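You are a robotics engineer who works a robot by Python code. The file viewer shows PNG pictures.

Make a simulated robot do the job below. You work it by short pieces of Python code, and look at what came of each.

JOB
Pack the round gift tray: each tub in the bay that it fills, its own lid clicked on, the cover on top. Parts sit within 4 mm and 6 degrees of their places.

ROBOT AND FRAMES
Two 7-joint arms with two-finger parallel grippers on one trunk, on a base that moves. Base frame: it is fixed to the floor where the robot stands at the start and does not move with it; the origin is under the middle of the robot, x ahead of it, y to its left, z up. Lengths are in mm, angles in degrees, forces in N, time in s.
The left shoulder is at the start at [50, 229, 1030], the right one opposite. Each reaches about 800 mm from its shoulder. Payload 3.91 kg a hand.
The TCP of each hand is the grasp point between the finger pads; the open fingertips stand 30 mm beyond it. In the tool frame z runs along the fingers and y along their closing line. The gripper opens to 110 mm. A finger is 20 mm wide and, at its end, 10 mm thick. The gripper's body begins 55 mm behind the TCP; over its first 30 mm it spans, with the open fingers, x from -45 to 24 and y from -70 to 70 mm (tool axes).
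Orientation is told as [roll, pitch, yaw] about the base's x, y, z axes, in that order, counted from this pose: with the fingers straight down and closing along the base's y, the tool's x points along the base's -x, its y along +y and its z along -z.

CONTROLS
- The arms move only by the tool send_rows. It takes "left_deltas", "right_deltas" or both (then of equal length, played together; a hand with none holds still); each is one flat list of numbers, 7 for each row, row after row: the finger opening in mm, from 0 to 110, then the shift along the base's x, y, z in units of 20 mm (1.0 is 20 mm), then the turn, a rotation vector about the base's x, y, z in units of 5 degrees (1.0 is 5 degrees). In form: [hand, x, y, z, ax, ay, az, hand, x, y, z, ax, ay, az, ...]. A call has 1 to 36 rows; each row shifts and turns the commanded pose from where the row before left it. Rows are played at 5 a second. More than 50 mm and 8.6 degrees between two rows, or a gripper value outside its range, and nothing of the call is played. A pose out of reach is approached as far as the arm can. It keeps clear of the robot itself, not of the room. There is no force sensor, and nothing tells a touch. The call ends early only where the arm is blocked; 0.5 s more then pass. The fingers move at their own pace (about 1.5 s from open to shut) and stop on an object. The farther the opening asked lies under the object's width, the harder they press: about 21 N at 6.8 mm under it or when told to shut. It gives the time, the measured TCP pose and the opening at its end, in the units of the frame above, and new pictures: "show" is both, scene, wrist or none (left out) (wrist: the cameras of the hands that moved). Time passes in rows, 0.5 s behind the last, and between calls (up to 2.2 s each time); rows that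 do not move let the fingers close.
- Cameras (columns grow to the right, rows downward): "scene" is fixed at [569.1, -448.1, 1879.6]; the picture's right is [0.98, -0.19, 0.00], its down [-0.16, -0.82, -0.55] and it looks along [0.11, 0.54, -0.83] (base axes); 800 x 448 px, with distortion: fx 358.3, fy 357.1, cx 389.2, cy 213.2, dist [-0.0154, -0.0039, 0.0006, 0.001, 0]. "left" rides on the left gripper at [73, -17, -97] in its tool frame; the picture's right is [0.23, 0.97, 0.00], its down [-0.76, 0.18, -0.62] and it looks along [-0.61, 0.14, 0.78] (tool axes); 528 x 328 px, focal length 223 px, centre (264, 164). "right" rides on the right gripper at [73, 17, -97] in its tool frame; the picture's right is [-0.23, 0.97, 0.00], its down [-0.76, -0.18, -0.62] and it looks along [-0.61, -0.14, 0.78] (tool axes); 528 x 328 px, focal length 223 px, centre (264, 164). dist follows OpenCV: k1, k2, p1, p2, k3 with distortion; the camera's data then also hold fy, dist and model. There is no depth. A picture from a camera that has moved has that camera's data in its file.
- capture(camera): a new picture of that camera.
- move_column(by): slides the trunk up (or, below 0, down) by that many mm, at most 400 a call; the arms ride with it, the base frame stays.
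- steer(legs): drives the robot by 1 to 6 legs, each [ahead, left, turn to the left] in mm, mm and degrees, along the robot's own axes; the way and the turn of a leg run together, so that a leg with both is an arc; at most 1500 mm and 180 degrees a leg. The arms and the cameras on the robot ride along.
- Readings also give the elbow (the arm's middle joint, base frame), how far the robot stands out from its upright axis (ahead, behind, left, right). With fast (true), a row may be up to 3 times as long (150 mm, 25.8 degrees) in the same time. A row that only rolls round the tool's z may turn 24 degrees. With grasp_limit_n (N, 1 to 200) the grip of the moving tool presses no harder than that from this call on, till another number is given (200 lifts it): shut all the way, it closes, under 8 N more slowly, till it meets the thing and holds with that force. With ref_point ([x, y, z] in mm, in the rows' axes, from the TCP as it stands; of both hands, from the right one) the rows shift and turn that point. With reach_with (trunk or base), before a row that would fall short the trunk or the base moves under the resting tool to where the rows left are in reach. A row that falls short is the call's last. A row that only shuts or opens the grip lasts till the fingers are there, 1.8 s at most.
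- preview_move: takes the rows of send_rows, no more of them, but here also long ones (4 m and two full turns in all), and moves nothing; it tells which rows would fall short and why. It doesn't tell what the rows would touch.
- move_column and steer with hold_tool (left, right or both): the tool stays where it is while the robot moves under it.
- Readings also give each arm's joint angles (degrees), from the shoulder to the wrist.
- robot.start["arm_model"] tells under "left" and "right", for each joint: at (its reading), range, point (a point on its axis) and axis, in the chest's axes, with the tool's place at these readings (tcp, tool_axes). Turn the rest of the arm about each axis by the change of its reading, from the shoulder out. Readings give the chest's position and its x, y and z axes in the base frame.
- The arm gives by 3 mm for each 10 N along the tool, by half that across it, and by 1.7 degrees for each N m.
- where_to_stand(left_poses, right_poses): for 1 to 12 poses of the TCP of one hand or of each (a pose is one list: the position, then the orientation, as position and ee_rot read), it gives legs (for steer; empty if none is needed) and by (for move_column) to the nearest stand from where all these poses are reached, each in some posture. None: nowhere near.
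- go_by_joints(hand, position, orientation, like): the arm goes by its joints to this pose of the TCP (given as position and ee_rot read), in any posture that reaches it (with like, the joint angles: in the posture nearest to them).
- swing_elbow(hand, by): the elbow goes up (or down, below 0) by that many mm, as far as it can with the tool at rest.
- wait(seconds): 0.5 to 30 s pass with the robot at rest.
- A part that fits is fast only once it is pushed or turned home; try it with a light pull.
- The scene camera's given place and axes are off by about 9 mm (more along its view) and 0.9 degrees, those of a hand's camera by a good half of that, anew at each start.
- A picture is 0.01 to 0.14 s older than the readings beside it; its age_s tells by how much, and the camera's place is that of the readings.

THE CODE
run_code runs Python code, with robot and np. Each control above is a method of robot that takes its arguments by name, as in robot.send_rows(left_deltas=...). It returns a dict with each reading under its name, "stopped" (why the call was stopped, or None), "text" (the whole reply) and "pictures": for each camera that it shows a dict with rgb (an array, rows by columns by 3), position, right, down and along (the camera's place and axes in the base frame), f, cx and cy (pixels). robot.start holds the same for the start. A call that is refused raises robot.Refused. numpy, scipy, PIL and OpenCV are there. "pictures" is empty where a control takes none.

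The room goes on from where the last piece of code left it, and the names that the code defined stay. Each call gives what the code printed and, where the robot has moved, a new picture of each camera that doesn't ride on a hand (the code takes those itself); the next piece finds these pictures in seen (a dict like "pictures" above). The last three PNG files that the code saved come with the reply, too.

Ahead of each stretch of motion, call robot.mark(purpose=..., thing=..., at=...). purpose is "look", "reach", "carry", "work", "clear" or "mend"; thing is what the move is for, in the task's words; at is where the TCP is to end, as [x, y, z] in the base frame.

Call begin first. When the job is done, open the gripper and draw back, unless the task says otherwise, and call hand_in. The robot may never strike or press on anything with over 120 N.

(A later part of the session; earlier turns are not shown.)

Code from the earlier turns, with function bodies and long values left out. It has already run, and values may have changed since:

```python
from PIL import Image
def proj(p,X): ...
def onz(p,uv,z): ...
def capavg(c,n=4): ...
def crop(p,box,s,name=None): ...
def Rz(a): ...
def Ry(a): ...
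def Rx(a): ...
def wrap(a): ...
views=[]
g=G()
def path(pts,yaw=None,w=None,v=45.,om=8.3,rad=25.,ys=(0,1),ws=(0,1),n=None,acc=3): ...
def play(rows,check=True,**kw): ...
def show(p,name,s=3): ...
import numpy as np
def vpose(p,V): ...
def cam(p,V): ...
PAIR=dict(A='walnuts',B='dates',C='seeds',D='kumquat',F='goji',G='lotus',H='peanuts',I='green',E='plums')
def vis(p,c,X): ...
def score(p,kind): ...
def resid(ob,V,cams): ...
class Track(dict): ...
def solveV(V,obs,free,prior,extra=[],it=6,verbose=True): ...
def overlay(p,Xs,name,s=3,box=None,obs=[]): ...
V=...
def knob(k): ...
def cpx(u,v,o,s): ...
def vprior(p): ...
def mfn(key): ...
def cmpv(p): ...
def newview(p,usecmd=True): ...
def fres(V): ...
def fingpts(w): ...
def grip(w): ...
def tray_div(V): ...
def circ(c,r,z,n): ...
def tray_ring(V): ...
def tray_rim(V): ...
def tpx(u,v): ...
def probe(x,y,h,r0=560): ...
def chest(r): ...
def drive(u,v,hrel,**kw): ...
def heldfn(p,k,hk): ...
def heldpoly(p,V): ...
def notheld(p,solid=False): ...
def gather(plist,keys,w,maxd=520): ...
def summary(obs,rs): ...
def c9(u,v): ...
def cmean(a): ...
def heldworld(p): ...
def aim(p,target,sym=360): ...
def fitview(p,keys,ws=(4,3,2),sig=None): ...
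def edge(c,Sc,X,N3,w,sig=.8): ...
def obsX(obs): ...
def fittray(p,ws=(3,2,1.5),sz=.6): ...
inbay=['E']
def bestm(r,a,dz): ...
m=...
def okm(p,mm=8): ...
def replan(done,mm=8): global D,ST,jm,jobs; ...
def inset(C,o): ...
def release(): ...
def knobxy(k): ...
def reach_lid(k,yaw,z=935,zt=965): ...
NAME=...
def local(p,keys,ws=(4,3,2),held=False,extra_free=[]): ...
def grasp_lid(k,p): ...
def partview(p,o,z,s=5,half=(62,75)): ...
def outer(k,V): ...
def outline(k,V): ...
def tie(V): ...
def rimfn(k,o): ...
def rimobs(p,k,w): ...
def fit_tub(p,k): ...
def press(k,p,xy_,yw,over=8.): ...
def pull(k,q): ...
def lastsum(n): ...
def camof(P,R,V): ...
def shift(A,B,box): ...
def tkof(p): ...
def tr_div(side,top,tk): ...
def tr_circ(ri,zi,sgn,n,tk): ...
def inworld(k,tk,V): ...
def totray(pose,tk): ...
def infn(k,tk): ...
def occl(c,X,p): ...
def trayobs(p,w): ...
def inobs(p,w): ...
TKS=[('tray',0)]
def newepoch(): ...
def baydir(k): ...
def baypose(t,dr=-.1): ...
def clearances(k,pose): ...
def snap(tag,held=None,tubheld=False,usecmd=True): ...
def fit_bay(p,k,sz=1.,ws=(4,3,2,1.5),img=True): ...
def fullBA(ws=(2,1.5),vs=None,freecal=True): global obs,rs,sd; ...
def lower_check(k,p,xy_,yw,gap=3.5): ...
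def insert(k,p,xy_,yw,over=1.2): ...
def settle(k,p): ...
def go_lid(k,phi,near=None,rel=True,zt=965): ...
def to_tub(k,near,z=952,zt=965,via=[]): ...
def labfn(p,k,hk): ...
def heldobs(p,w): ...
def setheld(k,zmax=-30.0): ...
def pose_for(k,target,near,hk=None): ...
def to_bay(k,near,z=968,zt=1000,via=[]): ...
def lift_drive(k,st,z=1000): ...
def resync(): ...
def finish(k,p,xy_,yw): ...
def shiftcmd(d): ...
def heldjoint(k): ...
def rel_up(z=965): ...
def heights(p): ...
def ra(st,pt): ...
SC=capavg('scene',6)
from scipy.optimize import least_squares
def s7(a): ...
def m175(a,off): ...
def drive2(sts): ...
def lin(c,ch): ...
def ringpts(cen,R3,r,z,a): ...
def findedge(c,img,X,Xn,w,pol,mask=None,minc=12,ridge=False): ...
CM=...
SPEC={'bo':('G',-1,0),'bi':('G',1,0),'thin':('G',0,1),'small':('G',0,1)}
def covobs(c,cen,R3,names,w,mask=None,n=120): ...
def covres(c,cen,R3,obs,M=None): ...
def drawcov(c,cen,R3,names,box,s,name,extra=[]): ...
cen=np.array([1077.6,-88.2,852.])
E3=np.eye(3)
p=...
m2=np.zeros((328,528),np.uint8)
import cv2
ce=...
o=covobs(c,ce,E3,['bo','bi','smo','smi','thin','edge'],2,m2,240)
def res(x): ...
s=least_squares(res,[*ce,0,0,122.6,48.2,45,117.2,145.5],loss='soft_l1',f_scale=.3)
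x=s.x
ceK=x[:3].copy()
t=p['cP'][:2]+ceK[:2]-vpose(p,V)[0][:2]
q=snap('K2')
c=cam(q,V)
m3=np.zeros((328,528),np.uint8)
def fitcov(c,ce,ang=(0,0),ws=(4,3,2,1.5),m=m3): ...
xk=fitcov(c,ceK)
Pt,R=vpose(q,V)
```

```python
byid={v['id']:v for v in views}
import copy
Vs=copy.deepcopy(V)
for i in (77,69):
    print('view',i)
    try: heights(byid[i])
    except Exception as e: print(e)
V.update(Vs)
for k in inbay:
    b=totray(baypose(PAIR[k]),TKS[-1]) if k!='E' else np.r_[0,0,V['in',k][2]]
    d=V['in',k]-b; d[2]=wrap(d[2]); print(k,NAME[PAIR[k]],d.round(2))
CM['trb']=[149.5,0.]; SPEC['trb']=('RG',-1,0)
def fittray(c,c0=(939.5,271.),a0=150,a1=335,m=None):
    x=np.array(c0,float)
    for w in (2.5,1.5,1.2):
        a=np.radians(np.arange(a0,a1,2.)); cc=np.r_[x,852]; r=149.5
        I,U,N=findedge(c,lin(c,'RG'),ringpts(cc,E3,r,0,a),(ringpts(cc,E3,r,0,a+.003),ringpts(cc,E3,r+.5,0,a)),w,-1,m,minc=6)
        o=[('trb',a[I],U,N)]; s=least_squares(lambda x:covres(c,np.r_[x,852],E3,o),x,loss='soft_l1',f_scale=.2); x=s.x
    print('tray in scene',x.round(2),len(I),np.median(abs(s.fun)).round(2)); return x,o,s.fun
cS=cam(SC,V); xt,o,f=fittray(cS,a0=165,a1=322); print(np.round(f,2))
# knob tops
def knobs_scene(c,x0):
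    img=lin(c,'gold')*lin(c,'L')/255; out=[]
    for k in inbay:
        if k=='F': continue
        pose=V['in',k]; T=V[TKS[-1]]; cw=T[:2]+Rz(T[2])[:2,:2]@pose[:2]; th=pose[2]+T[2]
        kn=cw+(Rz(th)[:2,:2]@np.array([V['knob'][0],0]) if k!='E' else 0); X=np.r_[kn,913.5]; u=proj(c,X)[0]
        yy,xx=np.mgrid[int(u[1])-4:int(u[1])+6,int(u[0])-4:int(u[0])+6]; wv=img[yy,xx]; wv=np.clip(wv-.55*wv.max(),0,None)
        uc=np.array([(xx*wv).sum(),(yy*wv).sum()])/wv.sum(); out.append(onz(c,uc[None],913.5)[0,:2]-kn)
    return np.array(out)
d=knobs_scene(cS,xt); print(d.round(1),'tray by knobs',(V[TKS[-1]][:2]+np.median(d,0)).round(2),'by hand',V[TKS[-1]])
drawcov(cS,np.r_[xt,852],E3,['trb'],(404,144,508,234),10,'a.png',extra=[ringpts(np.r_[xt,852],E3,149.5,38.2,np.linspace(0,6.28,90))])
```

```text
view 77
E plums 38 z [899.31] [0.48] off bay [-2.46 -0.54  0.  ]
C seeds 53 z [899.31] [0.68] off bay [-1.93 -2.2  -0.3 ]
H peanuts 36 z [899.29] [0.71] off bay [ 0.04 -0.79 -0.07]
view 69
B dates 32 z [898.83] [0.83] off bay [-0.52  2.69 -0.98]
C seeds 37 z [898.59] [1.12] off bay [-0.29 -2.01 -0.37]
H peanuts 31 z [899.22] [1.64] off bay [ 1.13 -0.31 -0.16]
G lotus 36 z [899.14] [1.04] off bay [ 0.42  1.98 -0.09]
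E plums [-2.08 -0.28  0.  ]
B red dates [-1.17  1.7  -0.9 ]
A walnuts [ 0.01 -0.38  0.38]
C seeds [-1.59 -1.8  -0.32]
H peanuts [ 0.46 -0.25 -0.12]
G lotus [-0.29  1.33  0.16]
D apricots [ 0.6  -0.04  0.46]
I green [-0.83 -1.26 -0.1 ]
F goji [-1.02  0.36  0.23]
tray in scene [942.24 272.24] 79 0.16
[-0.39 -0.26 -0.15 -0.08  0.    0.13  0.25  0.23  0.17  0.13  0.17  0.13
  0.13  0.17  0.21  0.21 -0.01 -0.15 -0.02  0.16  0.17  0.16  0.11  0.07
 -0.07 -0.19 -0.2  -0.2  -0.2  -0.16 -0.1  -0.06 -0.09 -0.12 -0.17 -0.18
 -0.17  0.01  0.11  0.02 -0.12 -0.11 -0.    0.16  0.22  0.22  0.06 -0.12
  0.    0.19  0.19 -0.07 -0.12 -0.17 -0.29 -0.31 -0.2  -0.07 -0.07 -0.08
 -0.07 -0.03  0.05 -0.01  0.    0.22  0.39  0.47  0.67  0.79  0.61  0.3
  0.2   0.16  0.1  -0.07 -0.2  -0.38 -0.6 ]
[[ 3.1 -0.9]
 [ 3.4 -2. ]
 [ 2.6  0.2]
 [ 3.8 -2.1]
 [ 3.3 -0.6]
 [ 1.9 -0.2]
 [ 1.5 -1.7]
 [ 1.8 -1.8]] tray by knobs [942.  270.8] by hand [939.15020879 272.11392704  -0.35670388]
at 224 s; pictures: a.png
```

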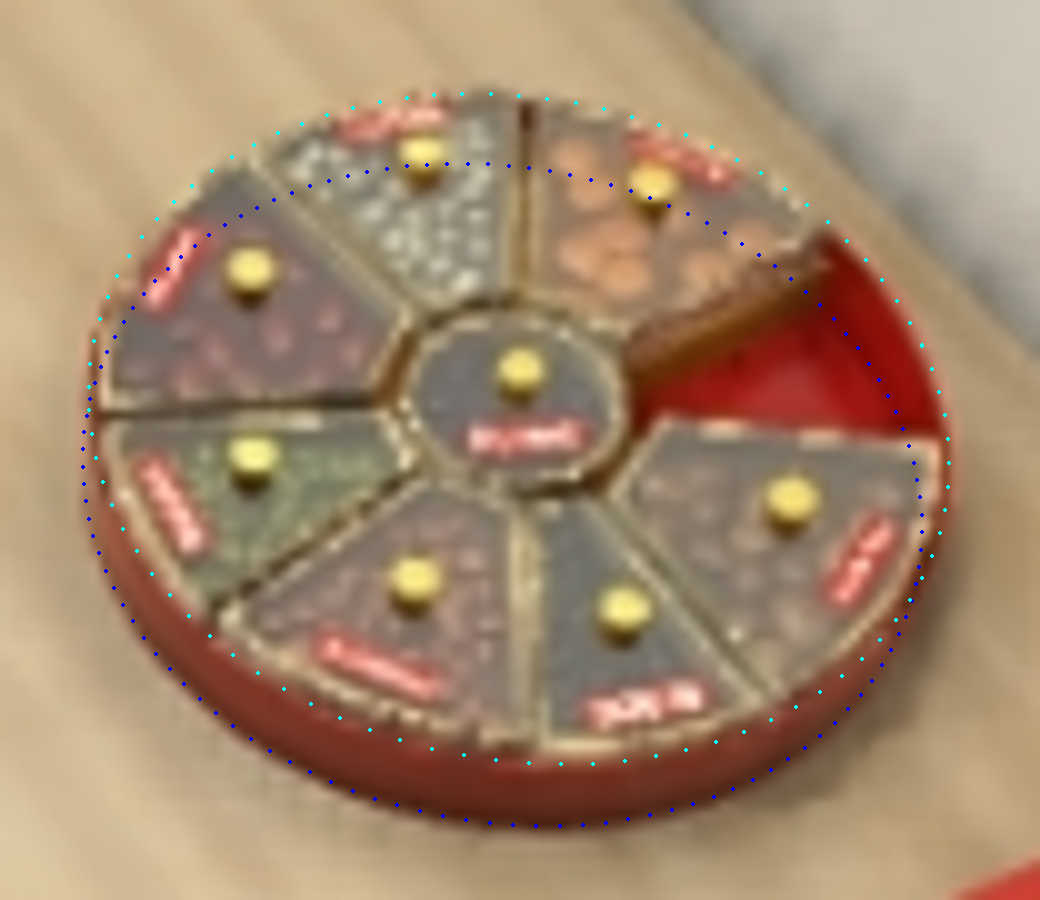

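```python
t=np.array([937.6,274.6]); z_grip_read=q['P'][2]; z_grip_cmd=q['cP'][2]; relK=xk[:3]-Pt
robot.mark(purpose='carry',thing='cover',at=[t[0],t[1],950])
a=path([[g.P[0],g.P[1],1012],[*t,1012],[*t,984]],v=32,rad=22,acc=4)
if play(a):
    p=snap('K3'); c=cam(p,V); Pt3,R3=vpose(p,V); x3=fitcov(c,Pt3+relK,xk[3:],ws=(6,4,3,2,1.5)); print('tcp',Pt3.round(2),'rel',(x3[:3]-Pt3).round(2))
    drawcov(c,x3[:3],Rx(x3[3])@Ry(x3[4]),['bo','bi','smo','smi','knob','edge'],(0,0,528,328),2.5,'b.png')
    S3=capavg('scene',6); crop(S3,(396,110,520,240),9,'a.png')
```

```text
t 227.8 pos [942.2 273.7 985.5] rot [-0.1, 0.1, -76.3] w 33.1 err [ 4.6 -0.9  1.5] [ 0.07  0.12 -0.05] stop None
   q [45.2, 129.8, -88.3, 84.4, -55.6, 61.8, 109.7] elbow [673.4, 285.6, 1306.2] base [297.3, -25.0, -59.9] chest z 1178.2
[939.78 273.01 906.87   0.85   0.23] 0.13 [('bo', 105), ('bi', 111), ('smo', 165), ('smi', 159), ('edge', 86)]
tcp [939.55 273.92 984.54] rel [  0.24  -0.91 -77.68]
at 228 s; pictures: scene, b.png, a.png
```

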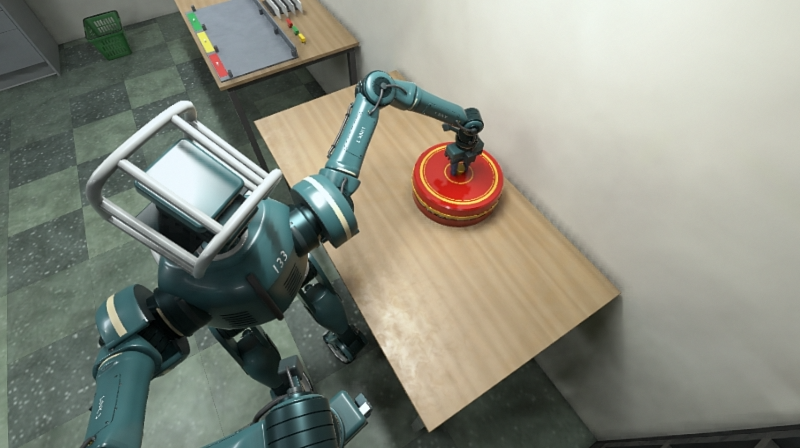

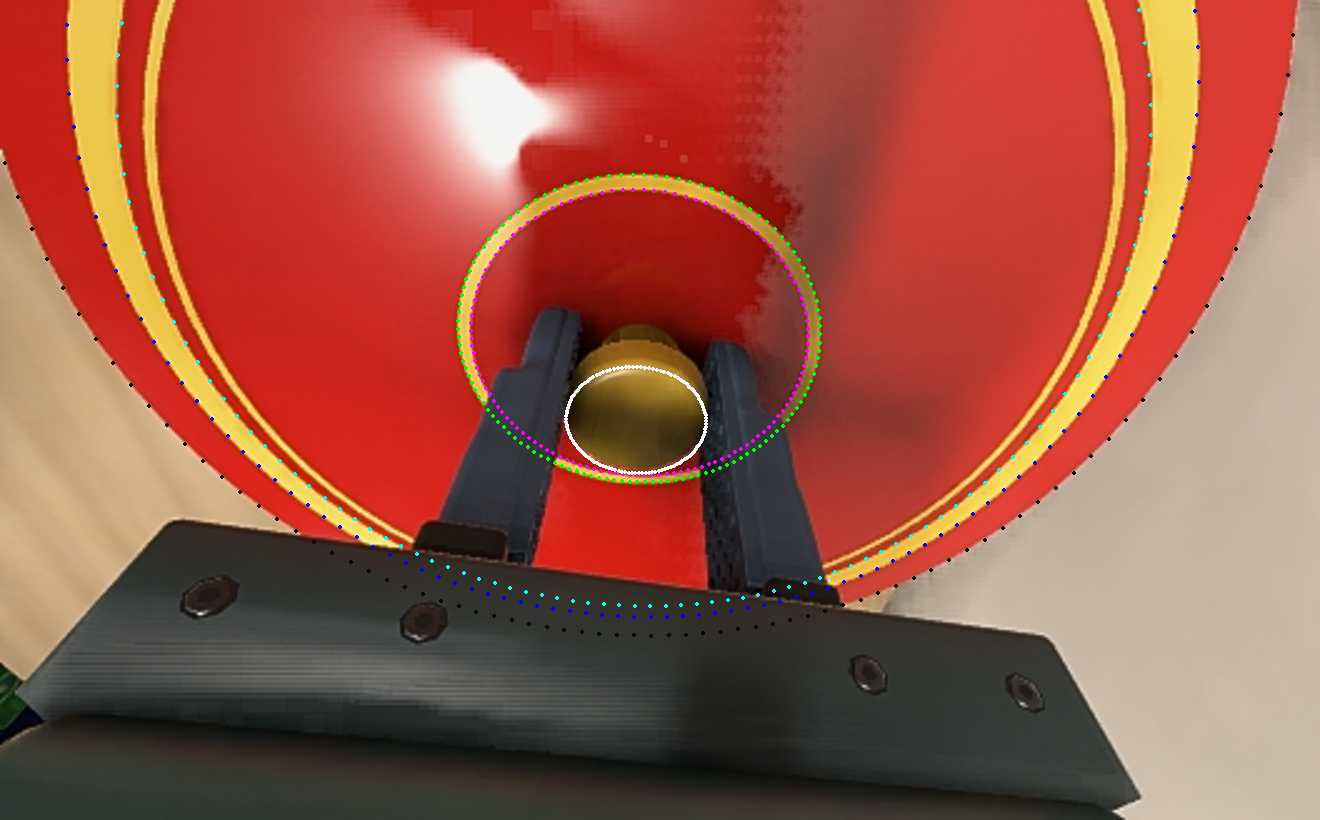

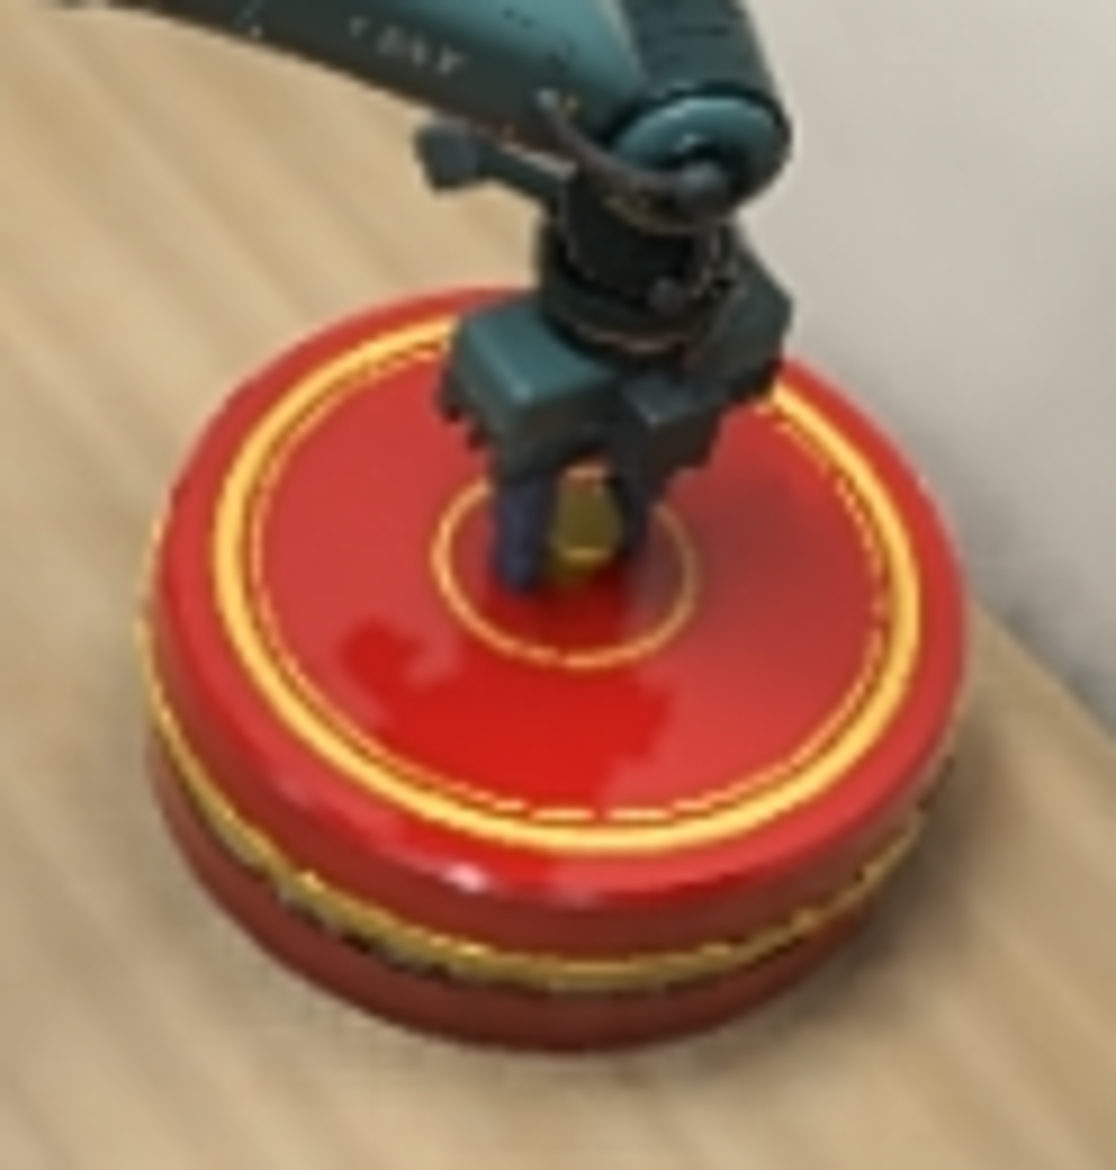

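```python
def scene_cov(S,zb,c0,ang=(0,0),poly=None):
    c=cam(S,V); m=np.zeros(S['rgb'].shape[:2],np.uint8)
    if poly is not None: cv2.fillPoly(m,[np.array(poly,np.int32)],1)
    x=np.array(c0,float); R3=Rx(ang[0])@Ry(ang[1])
    for w in (2.5,1.5,1.2):
        o=covobs(c,np.r_[x,zb],R3,['bo','small'],w,m,180)
        s=least_squares(lambda x:covres(c,np.r_[x,zb],R3,o),x,loss='soft_l1',f_scale=.2); x=s.x
    s2=least_squares(lambda y:covres(c,y,R3,o),np.r_[x,zb],loss='soft_l1',f_scale=.2)
    print('cover in scene',x.round(2),'at z',round(zb,1),np.median(abs(s.fun)).round(2),[(a[0],len(a[1])) for a in o],'free z',s2.x.round(1)); return x,c
scene_cov(SC,852,[1079.7,-86.2])
ang=x3[3:]-xk[3:]; zb=852+(p['P'][2]-z_grip_read+x3[2]-xk[2])/2
xc,c3=scene_cov(S3,zb,[942,272],ang,poly=[(442,110),(486,110),(486,153),(476,166),(469,174),(450,178),(443,160)])
xt3,o,f=fittray(c3,a0=172,a1=315)
print('cover minus tray',(xc-xt3).round(2),(xc-[942.1,271.5]).round(2),'by hand',(x3[:2]-V[TKS[-1]][:2]).round(2))
drawcov(c3,np.r_[xc,zb],Rx(ang[0])@Ry(ang[1]),['bo','small','rimb'],(396,110,520,240),9,'a.png',extra=[ringpts(np.r_[xt3,852],E3,149.5,0,np.linspace(2.6,5.9,50))])
```

```text
cover in scene [1079.72  -86.7 ] at z 852 0.12 [('bo', 180), ('small', 180)] free z [1081.2  -85.7  849.3]
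cover in scene [943.26 273.67] at z 907.8 0.14 [('bo', 144), ('small', 59)] free z [944.1 275.1 905.7]
tray in scene [941.86 271.44] 72 0.09
cover minus tray [1.4  2.23] [1.16 2.17] by hand [0.63 0.89]
at 228 s; pictures: a.png
```

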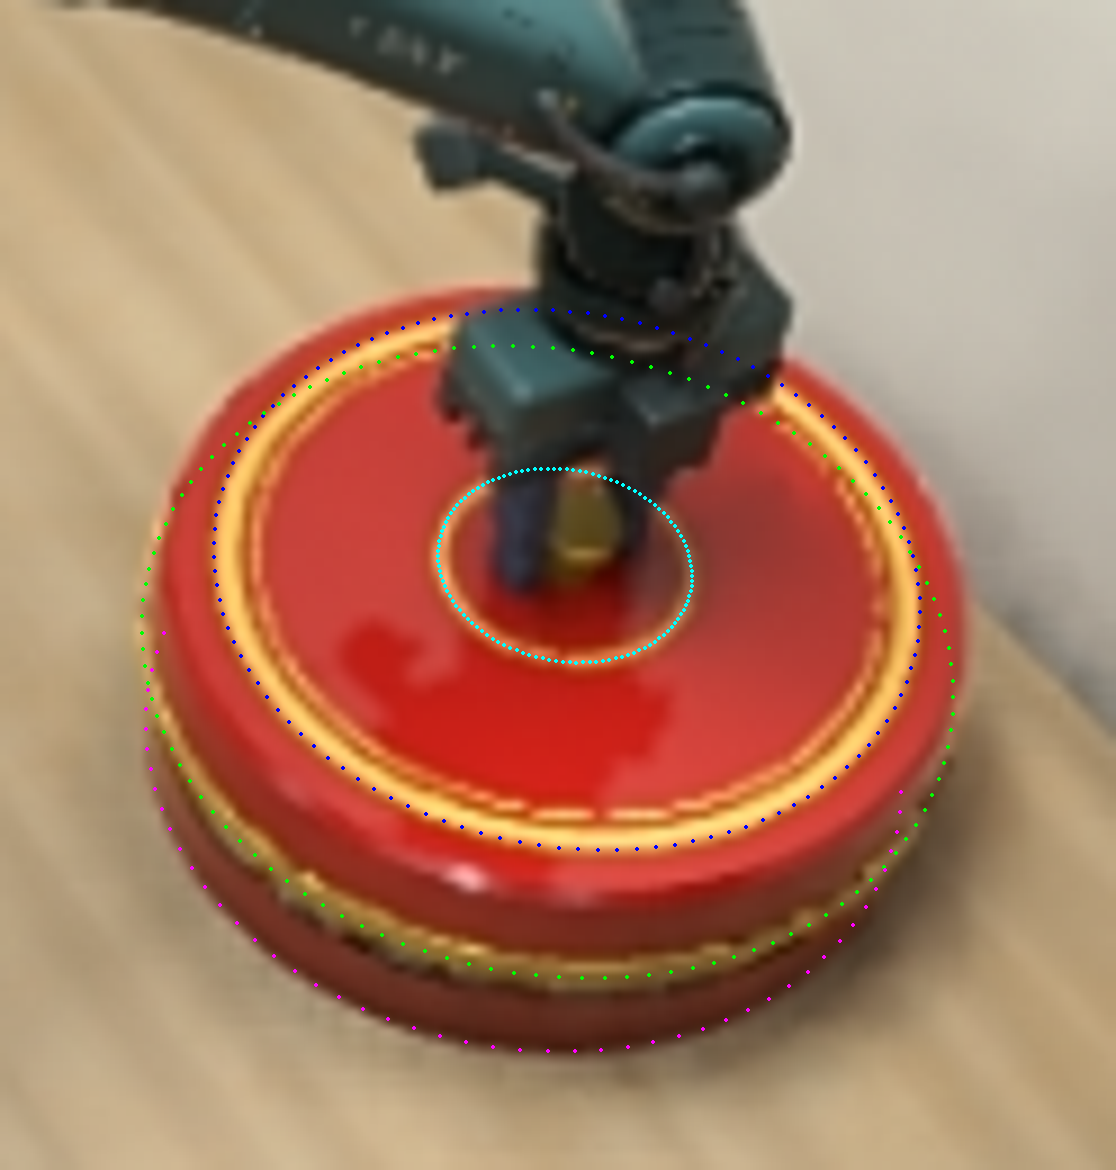

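```python
t=g.P[:2]+np.array([-1.0,-1.6])
robot.mark(purpose='carry',thing='cover',at=[t[0],t[1],950])
play(path([[*t,g.P[2]-5],[*t,959]],v=6,rad=2,acc=2))
p4=snap('K4'); c=cam(p4,V); Pt4,R4=vpose(p4,V); x4=fitcov(c,Pt4+relK,x3[3:],ws=(6,4,3,2,1.5)); print('tcp',Pt4.round(2),'rel',(x4[:3]-Pt4).round(2))
S4=capavg('scene',6); zb=852+(p4['P'][2]-z_grip_read+x4[2]-xk[2])/2
xc,c4=scene_cov(S4,zb,[942,272],x4[3:]-xk[3:],poly=[(440,110),(485,110),(485,158),(475,171),(468,179),(448,183),(441,165)])
xt4,o,f=fittray(c4,a0=185,a1=300); print('cover minus tray',(xc-xt4).round(2))
crop(S4,(396,110,520,240),9,'a.png')
```

```text
t 229.4 pos [940.5 271.7 960. ] rot [0.0, 0.1, -76.1] w 33.1 err [ 3.9 -1.3  1. ] [0.1  0.02 0.15] stop None
   q [45.7, 127.9, -91.5, 85.0, -55.8, 58.0, 110.2] elbow [679.1, 283.8, 1296.0] base [297.3, -25.0, -59.9] chest z 1178.2
[938.58 270.92 881.72   0.5    0.19] 0.13 [('bo', 105), ('bi', 110), ('smo', 164), ('smi', 159), ('edge', 85)]
tcp [938.29 272.23 959.43] rel [  0.3   -1.31 -77.71]
cover in scene [941.08 271.22] at z 882.5 0.13 [('bo', 142), ('small', 58)] free z [941.8 272.5 880.6]
tray in scene [941.16 270.3 ] 51 0.11
cover minus tray [-0.09  0.92]
at 229 s; pictures: scene, a.png
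```

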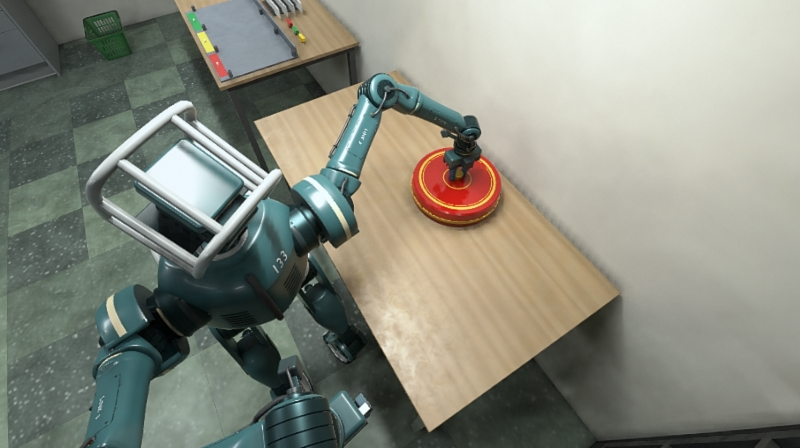

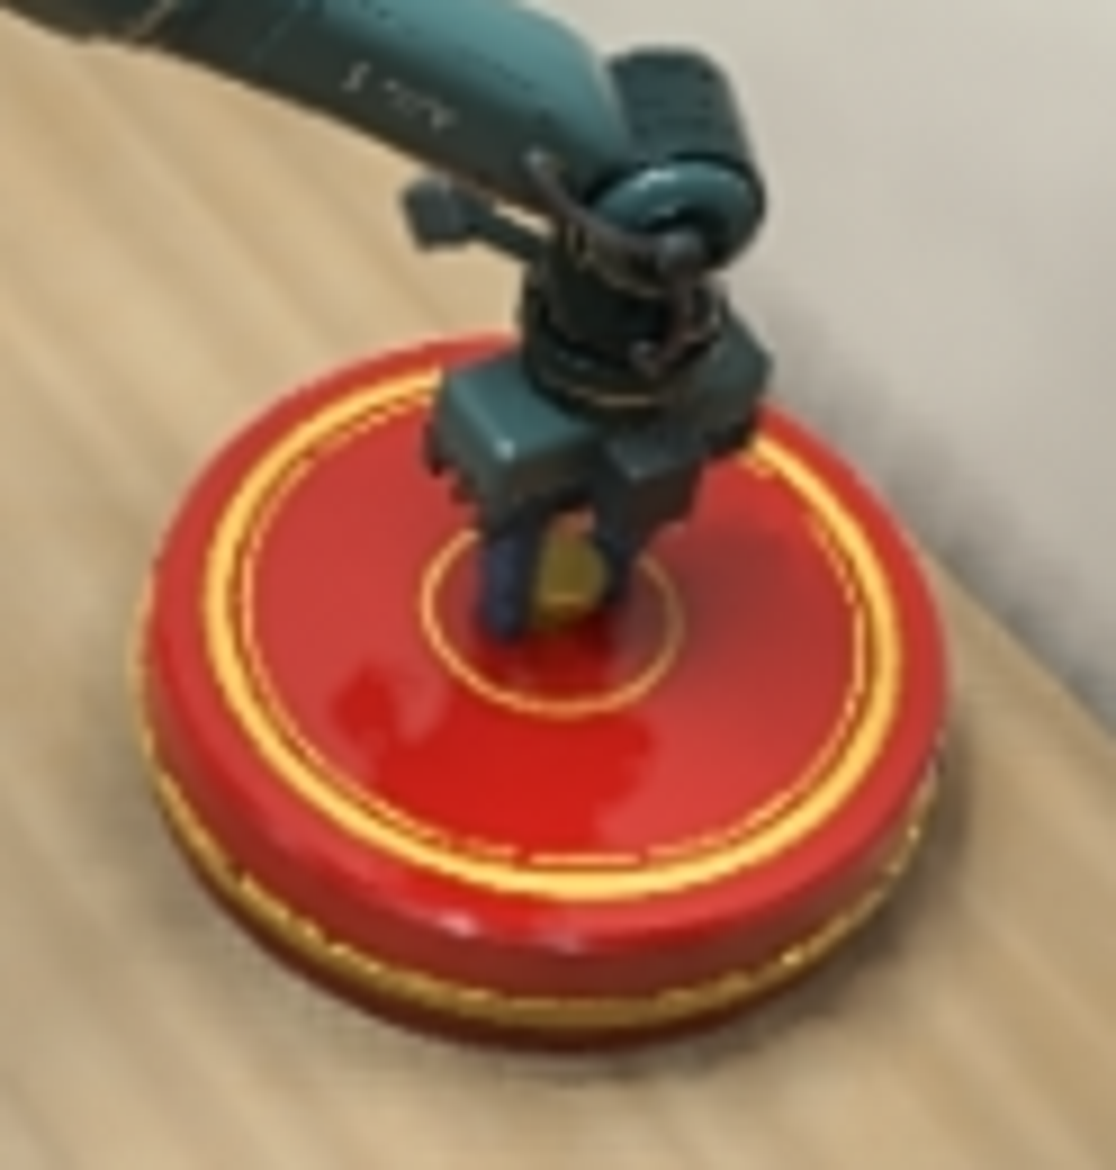

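```python
robot.mark(purpose='carry',thing='cover',at=[g.P[0],g.P[1],952])
play(path([[g.P[0],g.P[1],952.5]],v=3,acc=1))
p5=snap('K5'); c=cam(p5,V); Pt5,R5=vpose(p5,V); x5=fitcov(c,Pt5+relK,x4[3:],ws=(6,4,3,2,1.5)); print('tcp',Pt5.round(2),'rel',(x5[:3]-Pt5).round(2))
S5=capavg('scene',6); zb=852+(p5['P'][2]-z_grip_read+(x5[2]-Pt5[2])-relK[2])
xc,c5=scene_cov(S5,zb,[942,272],x5[3:]-xk[3:],poly=[(440,110),(485,110),(485,158),(475,171),(468,179),(448,183),(441,165)])
xt5,o,f=fittray(c5,a0=190,a1=295); print('cover minus tray',(xc-xt5).round(2))
crop(S5,(396,110,520,240),9,'a.png')
```

```text
t 230.2 pos [940.6 271.8 959.7] rot [0.1, 0.2, -76.1] w 33.1 err [ 4.  -1.2  7.2] [ 0.22 -0.05  0.15] stop None
   q [45.7, 127.6, -91.7, 84.6, -55.7, 57.9, 110.0] elbow [680.8, 283.3, 1298.5] base [297.3, -25.0, -59.9] chest z 1177.9
[938.69 270.85 877.7    0.38   0.14] 0.14 [('bo', 105), ('bi', 110), ('smo', 164), ('smi', 159), ('edge', 85)]
tcp [938.33 272.27 955.4 ] rel [  0.36  -1.43 -77.7 ]
cover in scene [941.15 271.04] at z 882.5 0.14 [('bo', 142), ('small', 58)] free z [941.9 272.3 880.5]
tray in scene [940.91 270.17] 49 0.1
cover minus tray [0.24 0.87]
at 230 s; pictures: scene, a.png
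```

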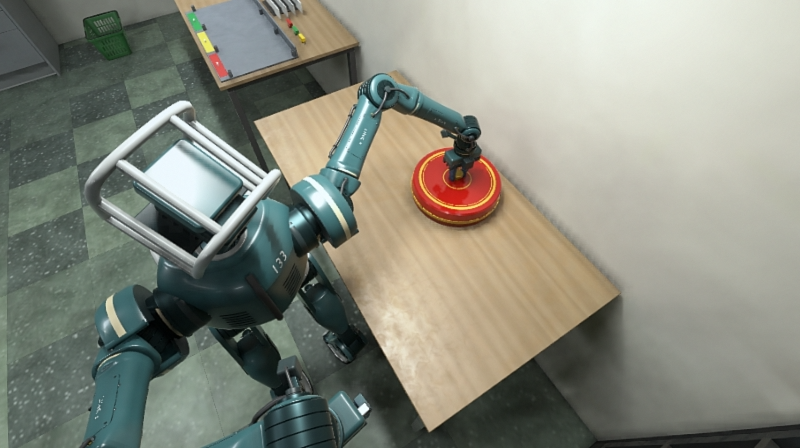

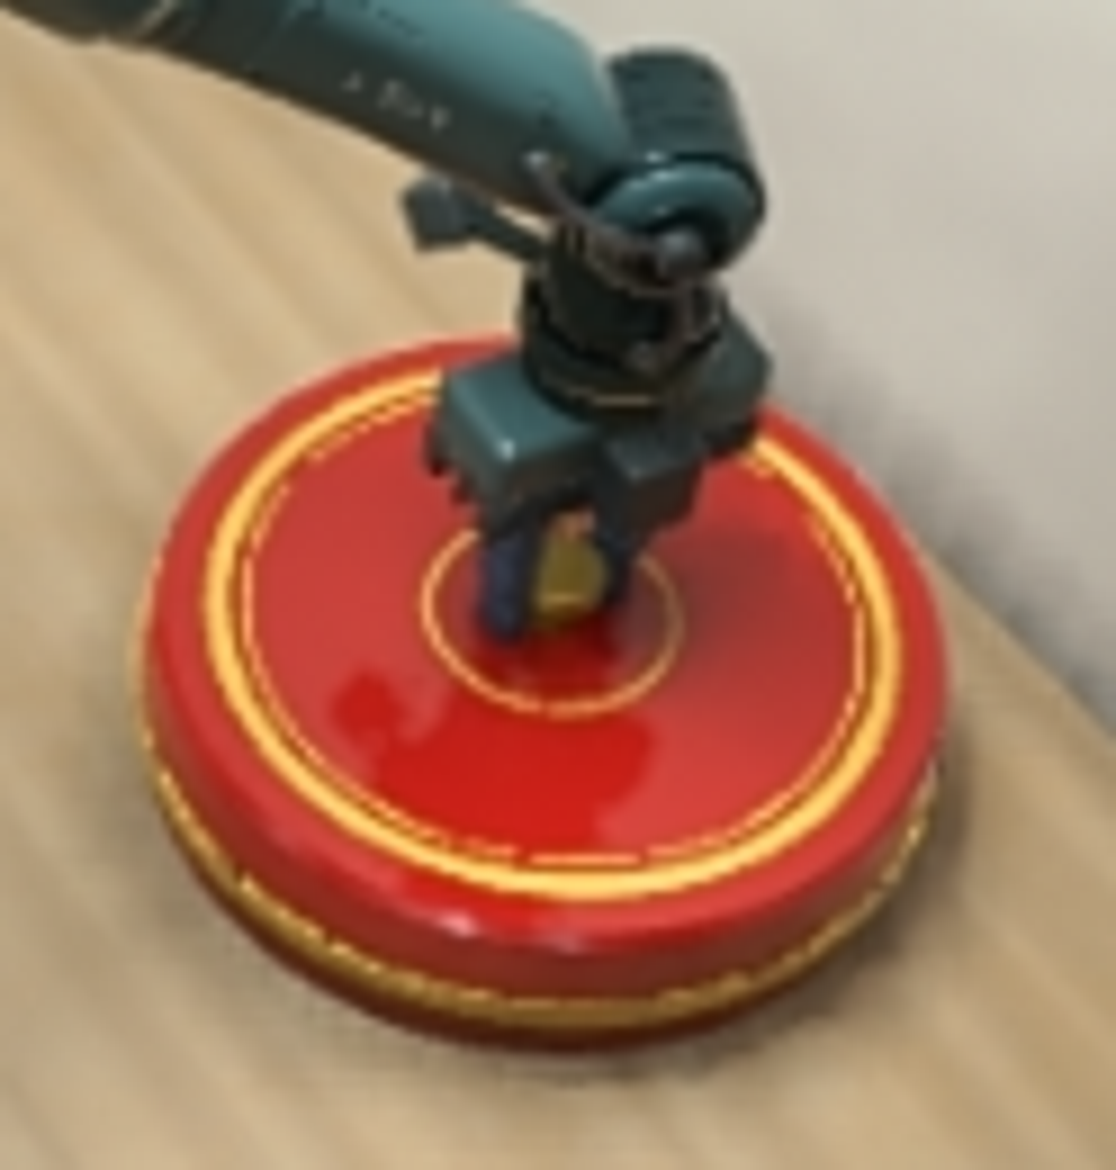

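```python
out=[]
for i in (14,19,20,69,10,15):
    v=byid[i]; c=cam(v,V); x=np.array([1078.5,-86.5])
    for w in (4,3,2):
        o=covobs(c,np.r_[x,852],E3,['bo','bi','thin'],w,v['mask'],360)
        if o and sum(len(a[1]) for a in o)>25:
            s=least_squares(lambda y:np.r_[covres(c,np.r_[y,852],E3,o),(y-[1078.5,-86.5])/2],x,loss='soft_l1',f_scale=.3); x=s.x
    out.append((v,c,x)); print(i,x.round(1),[(a[0],len(a[1])) for a in o],c['position'].round())
CM.update(ch=[152.,39.7],ri=[153.,8.],ro=[157.,8.],rb=[157.,0.])
ims=[drawcov(c,np.r_[x,852],E3,['bo','edge','ch','ri','ro','rb'],bx,5,None) for (v,c,x),bx in zip(out[:2],[(0,0,160,210),(0,0,1,1)])]
ims[0].save('a.png')
Image.fromarray(byid[19]['rgb']).resize((1584,984),Image.BICUBIC).save('b.png')
```

```text
14 [1079.9  -85.8] [('bo', 64), ('bi', 57), ('thin', 46)] [ 854. -180. 1031.]
19 [1080.5  -85.7] [('bo', 99), ('bi', 76), ('thin', 112)] [ 903.  402. 1066.]
20 [1080.2  -85.9] [('bo', 91), ('bi', 70), ('thin', 101)] [ 900.  404. 1053.]
69 [1075.8  -88.2] [('bo', 24), ('bi', 25), ('thin', 25)] [ 762.  241. 1063.]
10 [1078.5  -86.5] [('bo', 10)] [ 833. -302. 1051.]
15 [1078.5  -86.5] [] [ 858. -178.  987.]
at 230 s; pictures: a.png, b.png
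```

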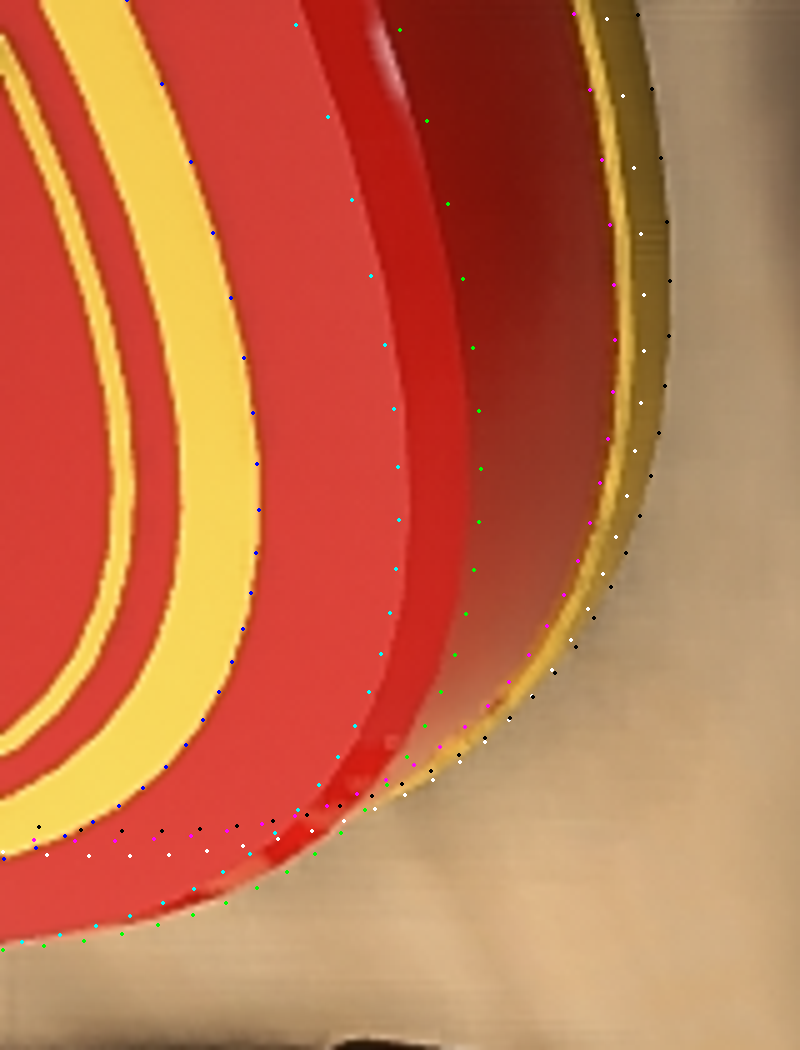

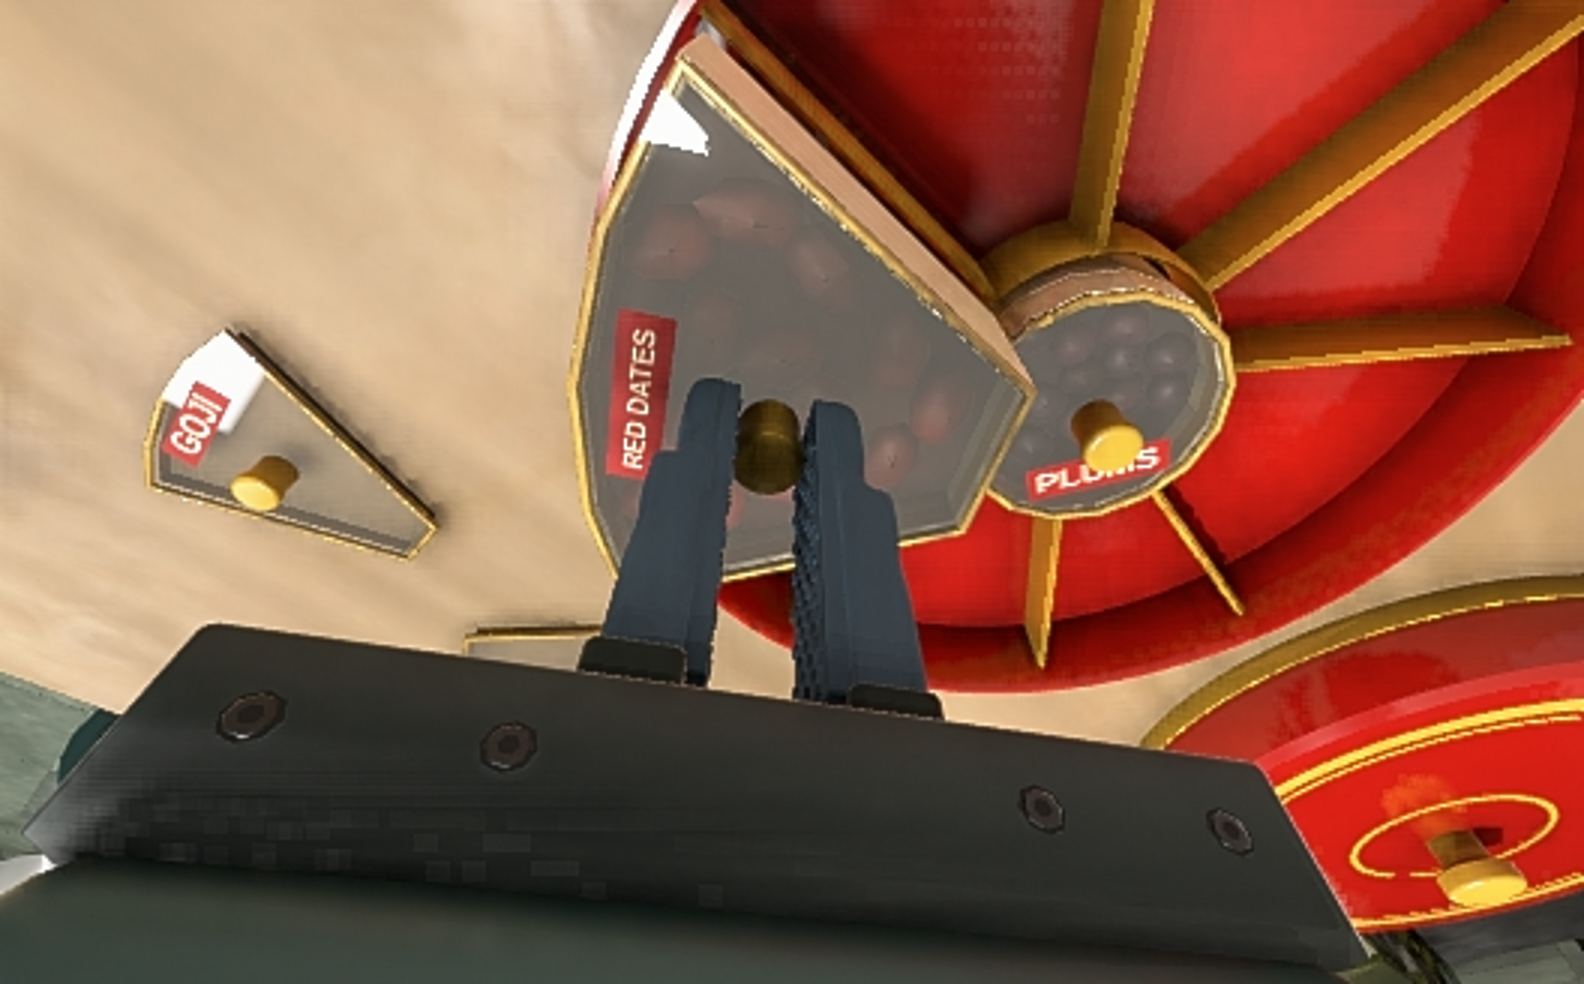

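```python
CM.update(ch=[151.,41.],ri=[154.,10.],ro=[157.,10.],rb=[157.,0.],edge2=[146.5,45.7])
SPEC.update(ch=('R',-1,0),ri=('G',1,0),ro=('G',-1,0),rb=('B',1,0),edge2=('G',-1,0))
use=[out[0],out[1],out[2],out[3]]
def near_obs(c,x,names,w,m):
    o=covobs(c,np.r_[x,852],E3,names,w,m,540); r=[]
    for k,a,U,N in o:
        X=ringpts(np.r_[x,852],E3,*CM[k],a); d=c['position'][:2]-X[:,:2]; cs=(d[:,0]*np.cos(a)+d[:,1]*np.sin(a))/np.linalg.norm(d,axis=1); ok=cs>.25
        if ok.sum()>3: r.append((k,a[ok],U[ok],N[ok]))
    return r
for w in (2.5,2,1.5):
    O=[covobs(c,np.r_[x,852],E3,['bo','bi','thin'],w,v['mask'],360)+near_obs(c,x,['ch','ri','ro','rb','edge2'],w,v['mask']) for v,c,x in use]
    def res(y):
        M=dict(CM); M.update(ch=[y[0],y[1]],ri=[y[2],y[3]],ro=[y[4],y[3]],rb=[y[4],y[5]])
        return np.concatenate([np.r_[covres(c,np.r_[y[6+3*i:8+3*i],852+y[8+3*i]],E3,o,M),y[8+3*i]] for i,((v,c,x),o) in enumerate(zip(use,O))])
    y0=np.r_[CM['ch'],CM['ri'],CM['ro'][0],CM['rb'][1],np.concatenate([np.r_[x,0] for v,c,x in use])]
    s=least_squares(res,y0,loss='soft_l1',f_scale=.3); y=s.x
    CM.update(ch=[y[0],y[1]],ri=[y[2],y[3]],ro=[y[4],y[3]],rb=[y[4],y[5]]); use=[(v,c,y[6+3*i:8+3*i]) for i,(v,c,x) in enumerate(use)]
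    print(y.round(1),np.median(abs(s.fun)).round(2))
print([[(a[0],len(a[1])) for a in o] for o in O]); print('lid outline',V['shape'],V['lid'],V['tub'])
a=drawcov(use[0][1],np.r_[use[0][2],852+y[8]],E3,['bo','edge','ch','ri','ro','rb'],(0,0,160,210),5,None)
b=drawcov(use[1][1],np.r_[use[1][2],852+y[11]],E3,['bo','edge','ch','ri','ro','rb'],(370,180,528,328),6,None)
im=Image.new('RGB',(a.width+b.width,max(a.height,b.height))); im.paste(a,(0,0)); im.paste(b,(a.width,0)); im.save('a.png')
```

```text
[ 150.    39.7  152.9    9.4  155.5   -2.  1078.3  -87.7    2.  1080.7
  -85.7   -0.1 1080.2  -85.7    0.1 1075.2  -87.8    0.3] 0.23
[ 149.9   39.6  153.     9.5  155.8   -1.8 1079.2  -86.8   -0.  1080.6
  -85.4    0.1 1080.1  -85.5    0.2 1075.4  -87.9    0.2] 0.19
[ 150.    39.7  153.1    9.5  155.8   -1.9 1079.2  -86.6    0.3 1080.9
  -86.3   -0.4 1080.2  -85.9   -0.  1075.6  -88.1    0. ] 0.2
[[('bo', 48), ('bi', 43), ('thin', 48), ('ch', 29), ('ri', 48), ('ro', 49), ('rb', 49), ('edge2', 53)], [('bo', 100), ('bi', 78), ('thin', 90), ('ch', 69), ('ri', 103), ('ro', 96), ('rb', 116)], [('bo', 91), ('bi', 68), ('thin', 95), ('ch', 64), ('ri', 84), ('ro', 74), ('rb', 99)], [('bo', 24), ('bi', 25), ('thin', 25), ('ch', 35), ('ri', 63), ('ro', 60), ('rb', 76), ('edge2', 7)]]
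lid outline [  2.32193644  44.36846958 144.74044261  -0.00869091] [  1.17091319  51.23741042 146.5601027  858.7485454 ] [  1.79594508  50.34463245 145.66992706 891.9474868 ]
at 230 s; pictures: a.png
```

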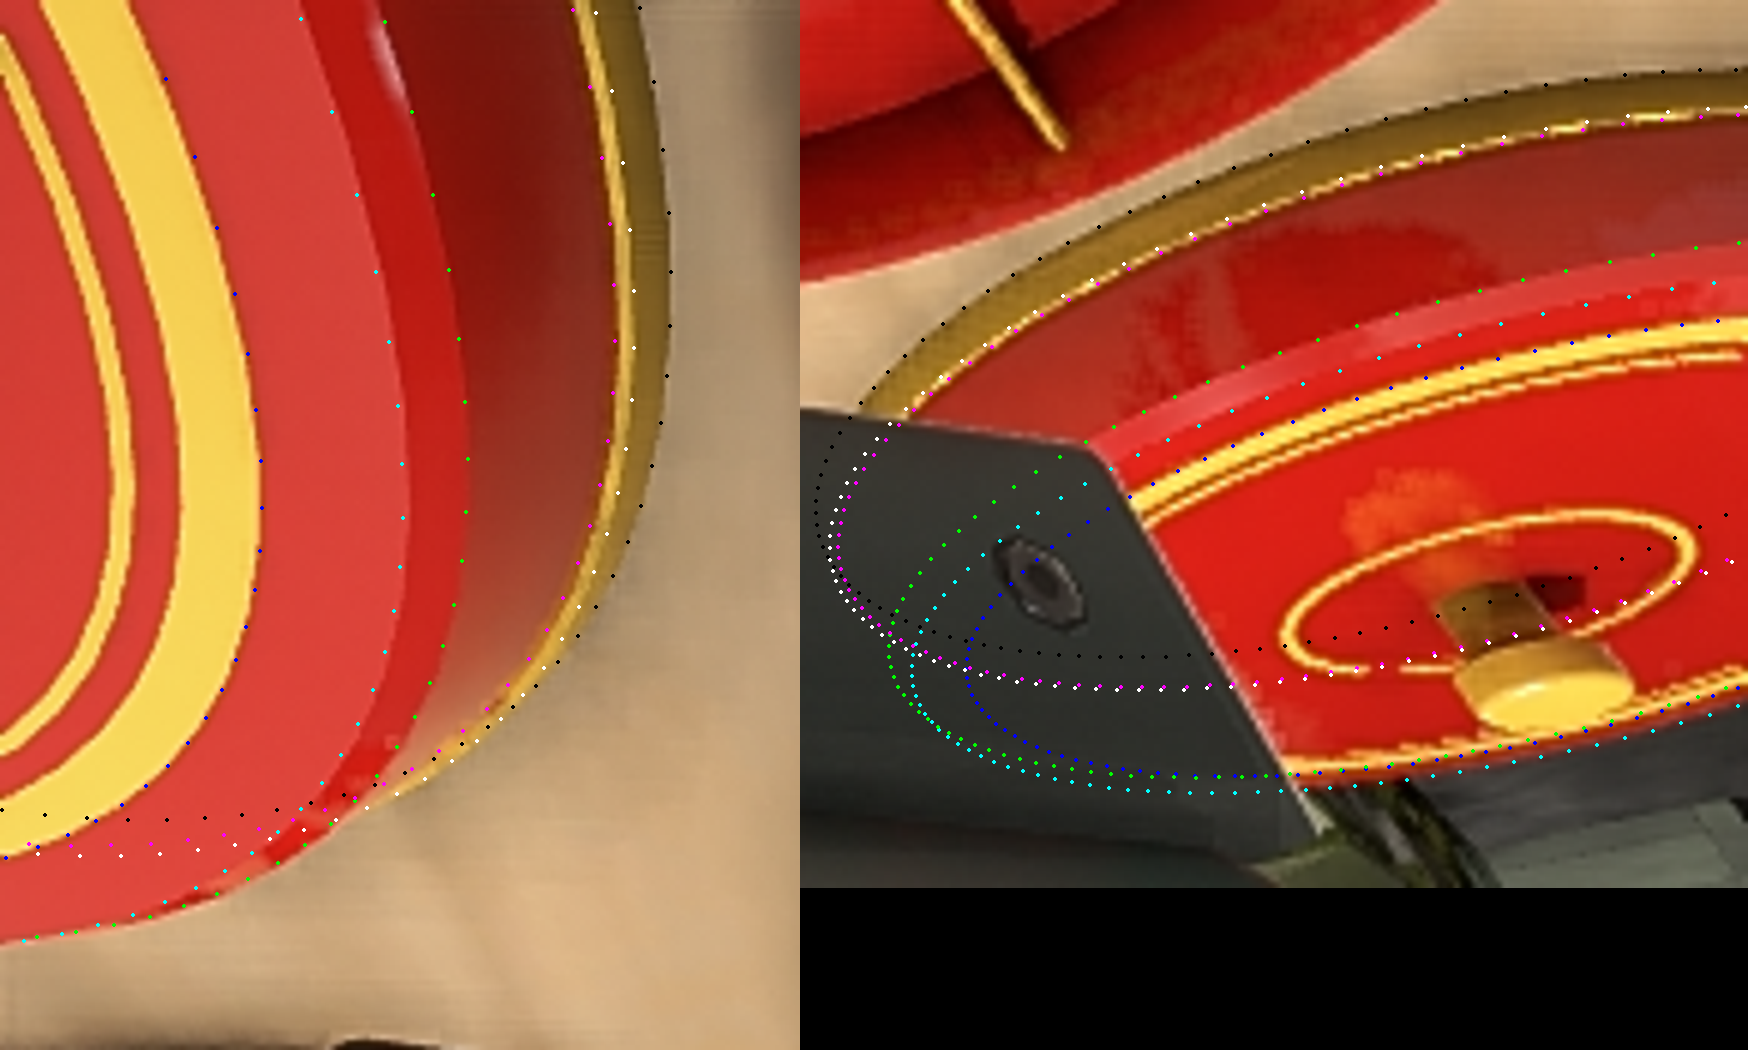

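```python
x0,y0,z0=g.P
r1=path([[x0,y0,z0+6]],v=7,acc=1,w=0)
P_=g.P.copy(); w_=g.w; g.P=np.array([x0,y0,z0+6]); g.w=58
r2=path([[x0,y0,1030],[775,290,1065]],w=58,v=36,rad=40,acc=3); g.P=P_; g.w=w_
rows=np.vstack([r1,grip(58),r2]); print(rows.round(2))
robot.mark(purpose='clear',thing='cover',at=[775,290,1065])
if play(rows):
    p6=snap('K6'); show(p6,'b.png',3)
    S6=capavg('scene',6)
    xc,c6=scene_cov(S6,882.5,[941.2,271],(0,0)); xt6,o,f=fittray(c6,a0=190,a1=295); print('cover minus tray',(xc-xt6).round(2))
    crop(S6,(396,125,520,240),9,'a.png')
```

```text
[[ 0.    0.    0.    0.3   0.    0.    0.  ]
 [58.    0.    0.    0.    0.    0.    0.  ]
 [58.    0.    0.    0.54  0.    0.    0.  ]
 [58.   -0.    0.    1.08  0.    0.    0.  ]
 [58.   -0.45  0.05  1.52  0.    0.    0.  ]
 [58.   -1.35  0.14  0.83  0.    0.    0.  ]
 [58.   -1.57  0.17  0.35  0.    0.    0.  ]
 [58.   -1.57  0.17  0.34  0.    0.    0.  ]
 [58.   -1.57  0.16  0.34  0.    0.    0.  ]
 [58.   -1.05  0.11  0.23  0.    0.    0.  ]
 [58.   -0.52  0.05  0.11  0.    0.    0.  ]]
t 235.1 pos [ 779.4  288.2 1063.3] rot [0.0, 0.3, -76.2] w 58.1 err [ 4.4 -1.8 -1.7] [0.29 0.07 0.05] stop None
   q [-37.0, 146.6, -111.0, 115.0, 54.0, 62.6, 15.8] elbow [753.4, 15.5, 1378.8] base [297.3, -25.0, -59.9] chest z 1176.6
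cover in scene [940.5  270.67] at z 882.5 0.14 [('bo', 135), ('small', 179)] free z [941.5 272.3 880.2]
tray in scene [940.67 270.12] 44 0.07
cover minus tray [-0.17  0.55]
at 235 s; pictures: scene, b.png, a.png
```

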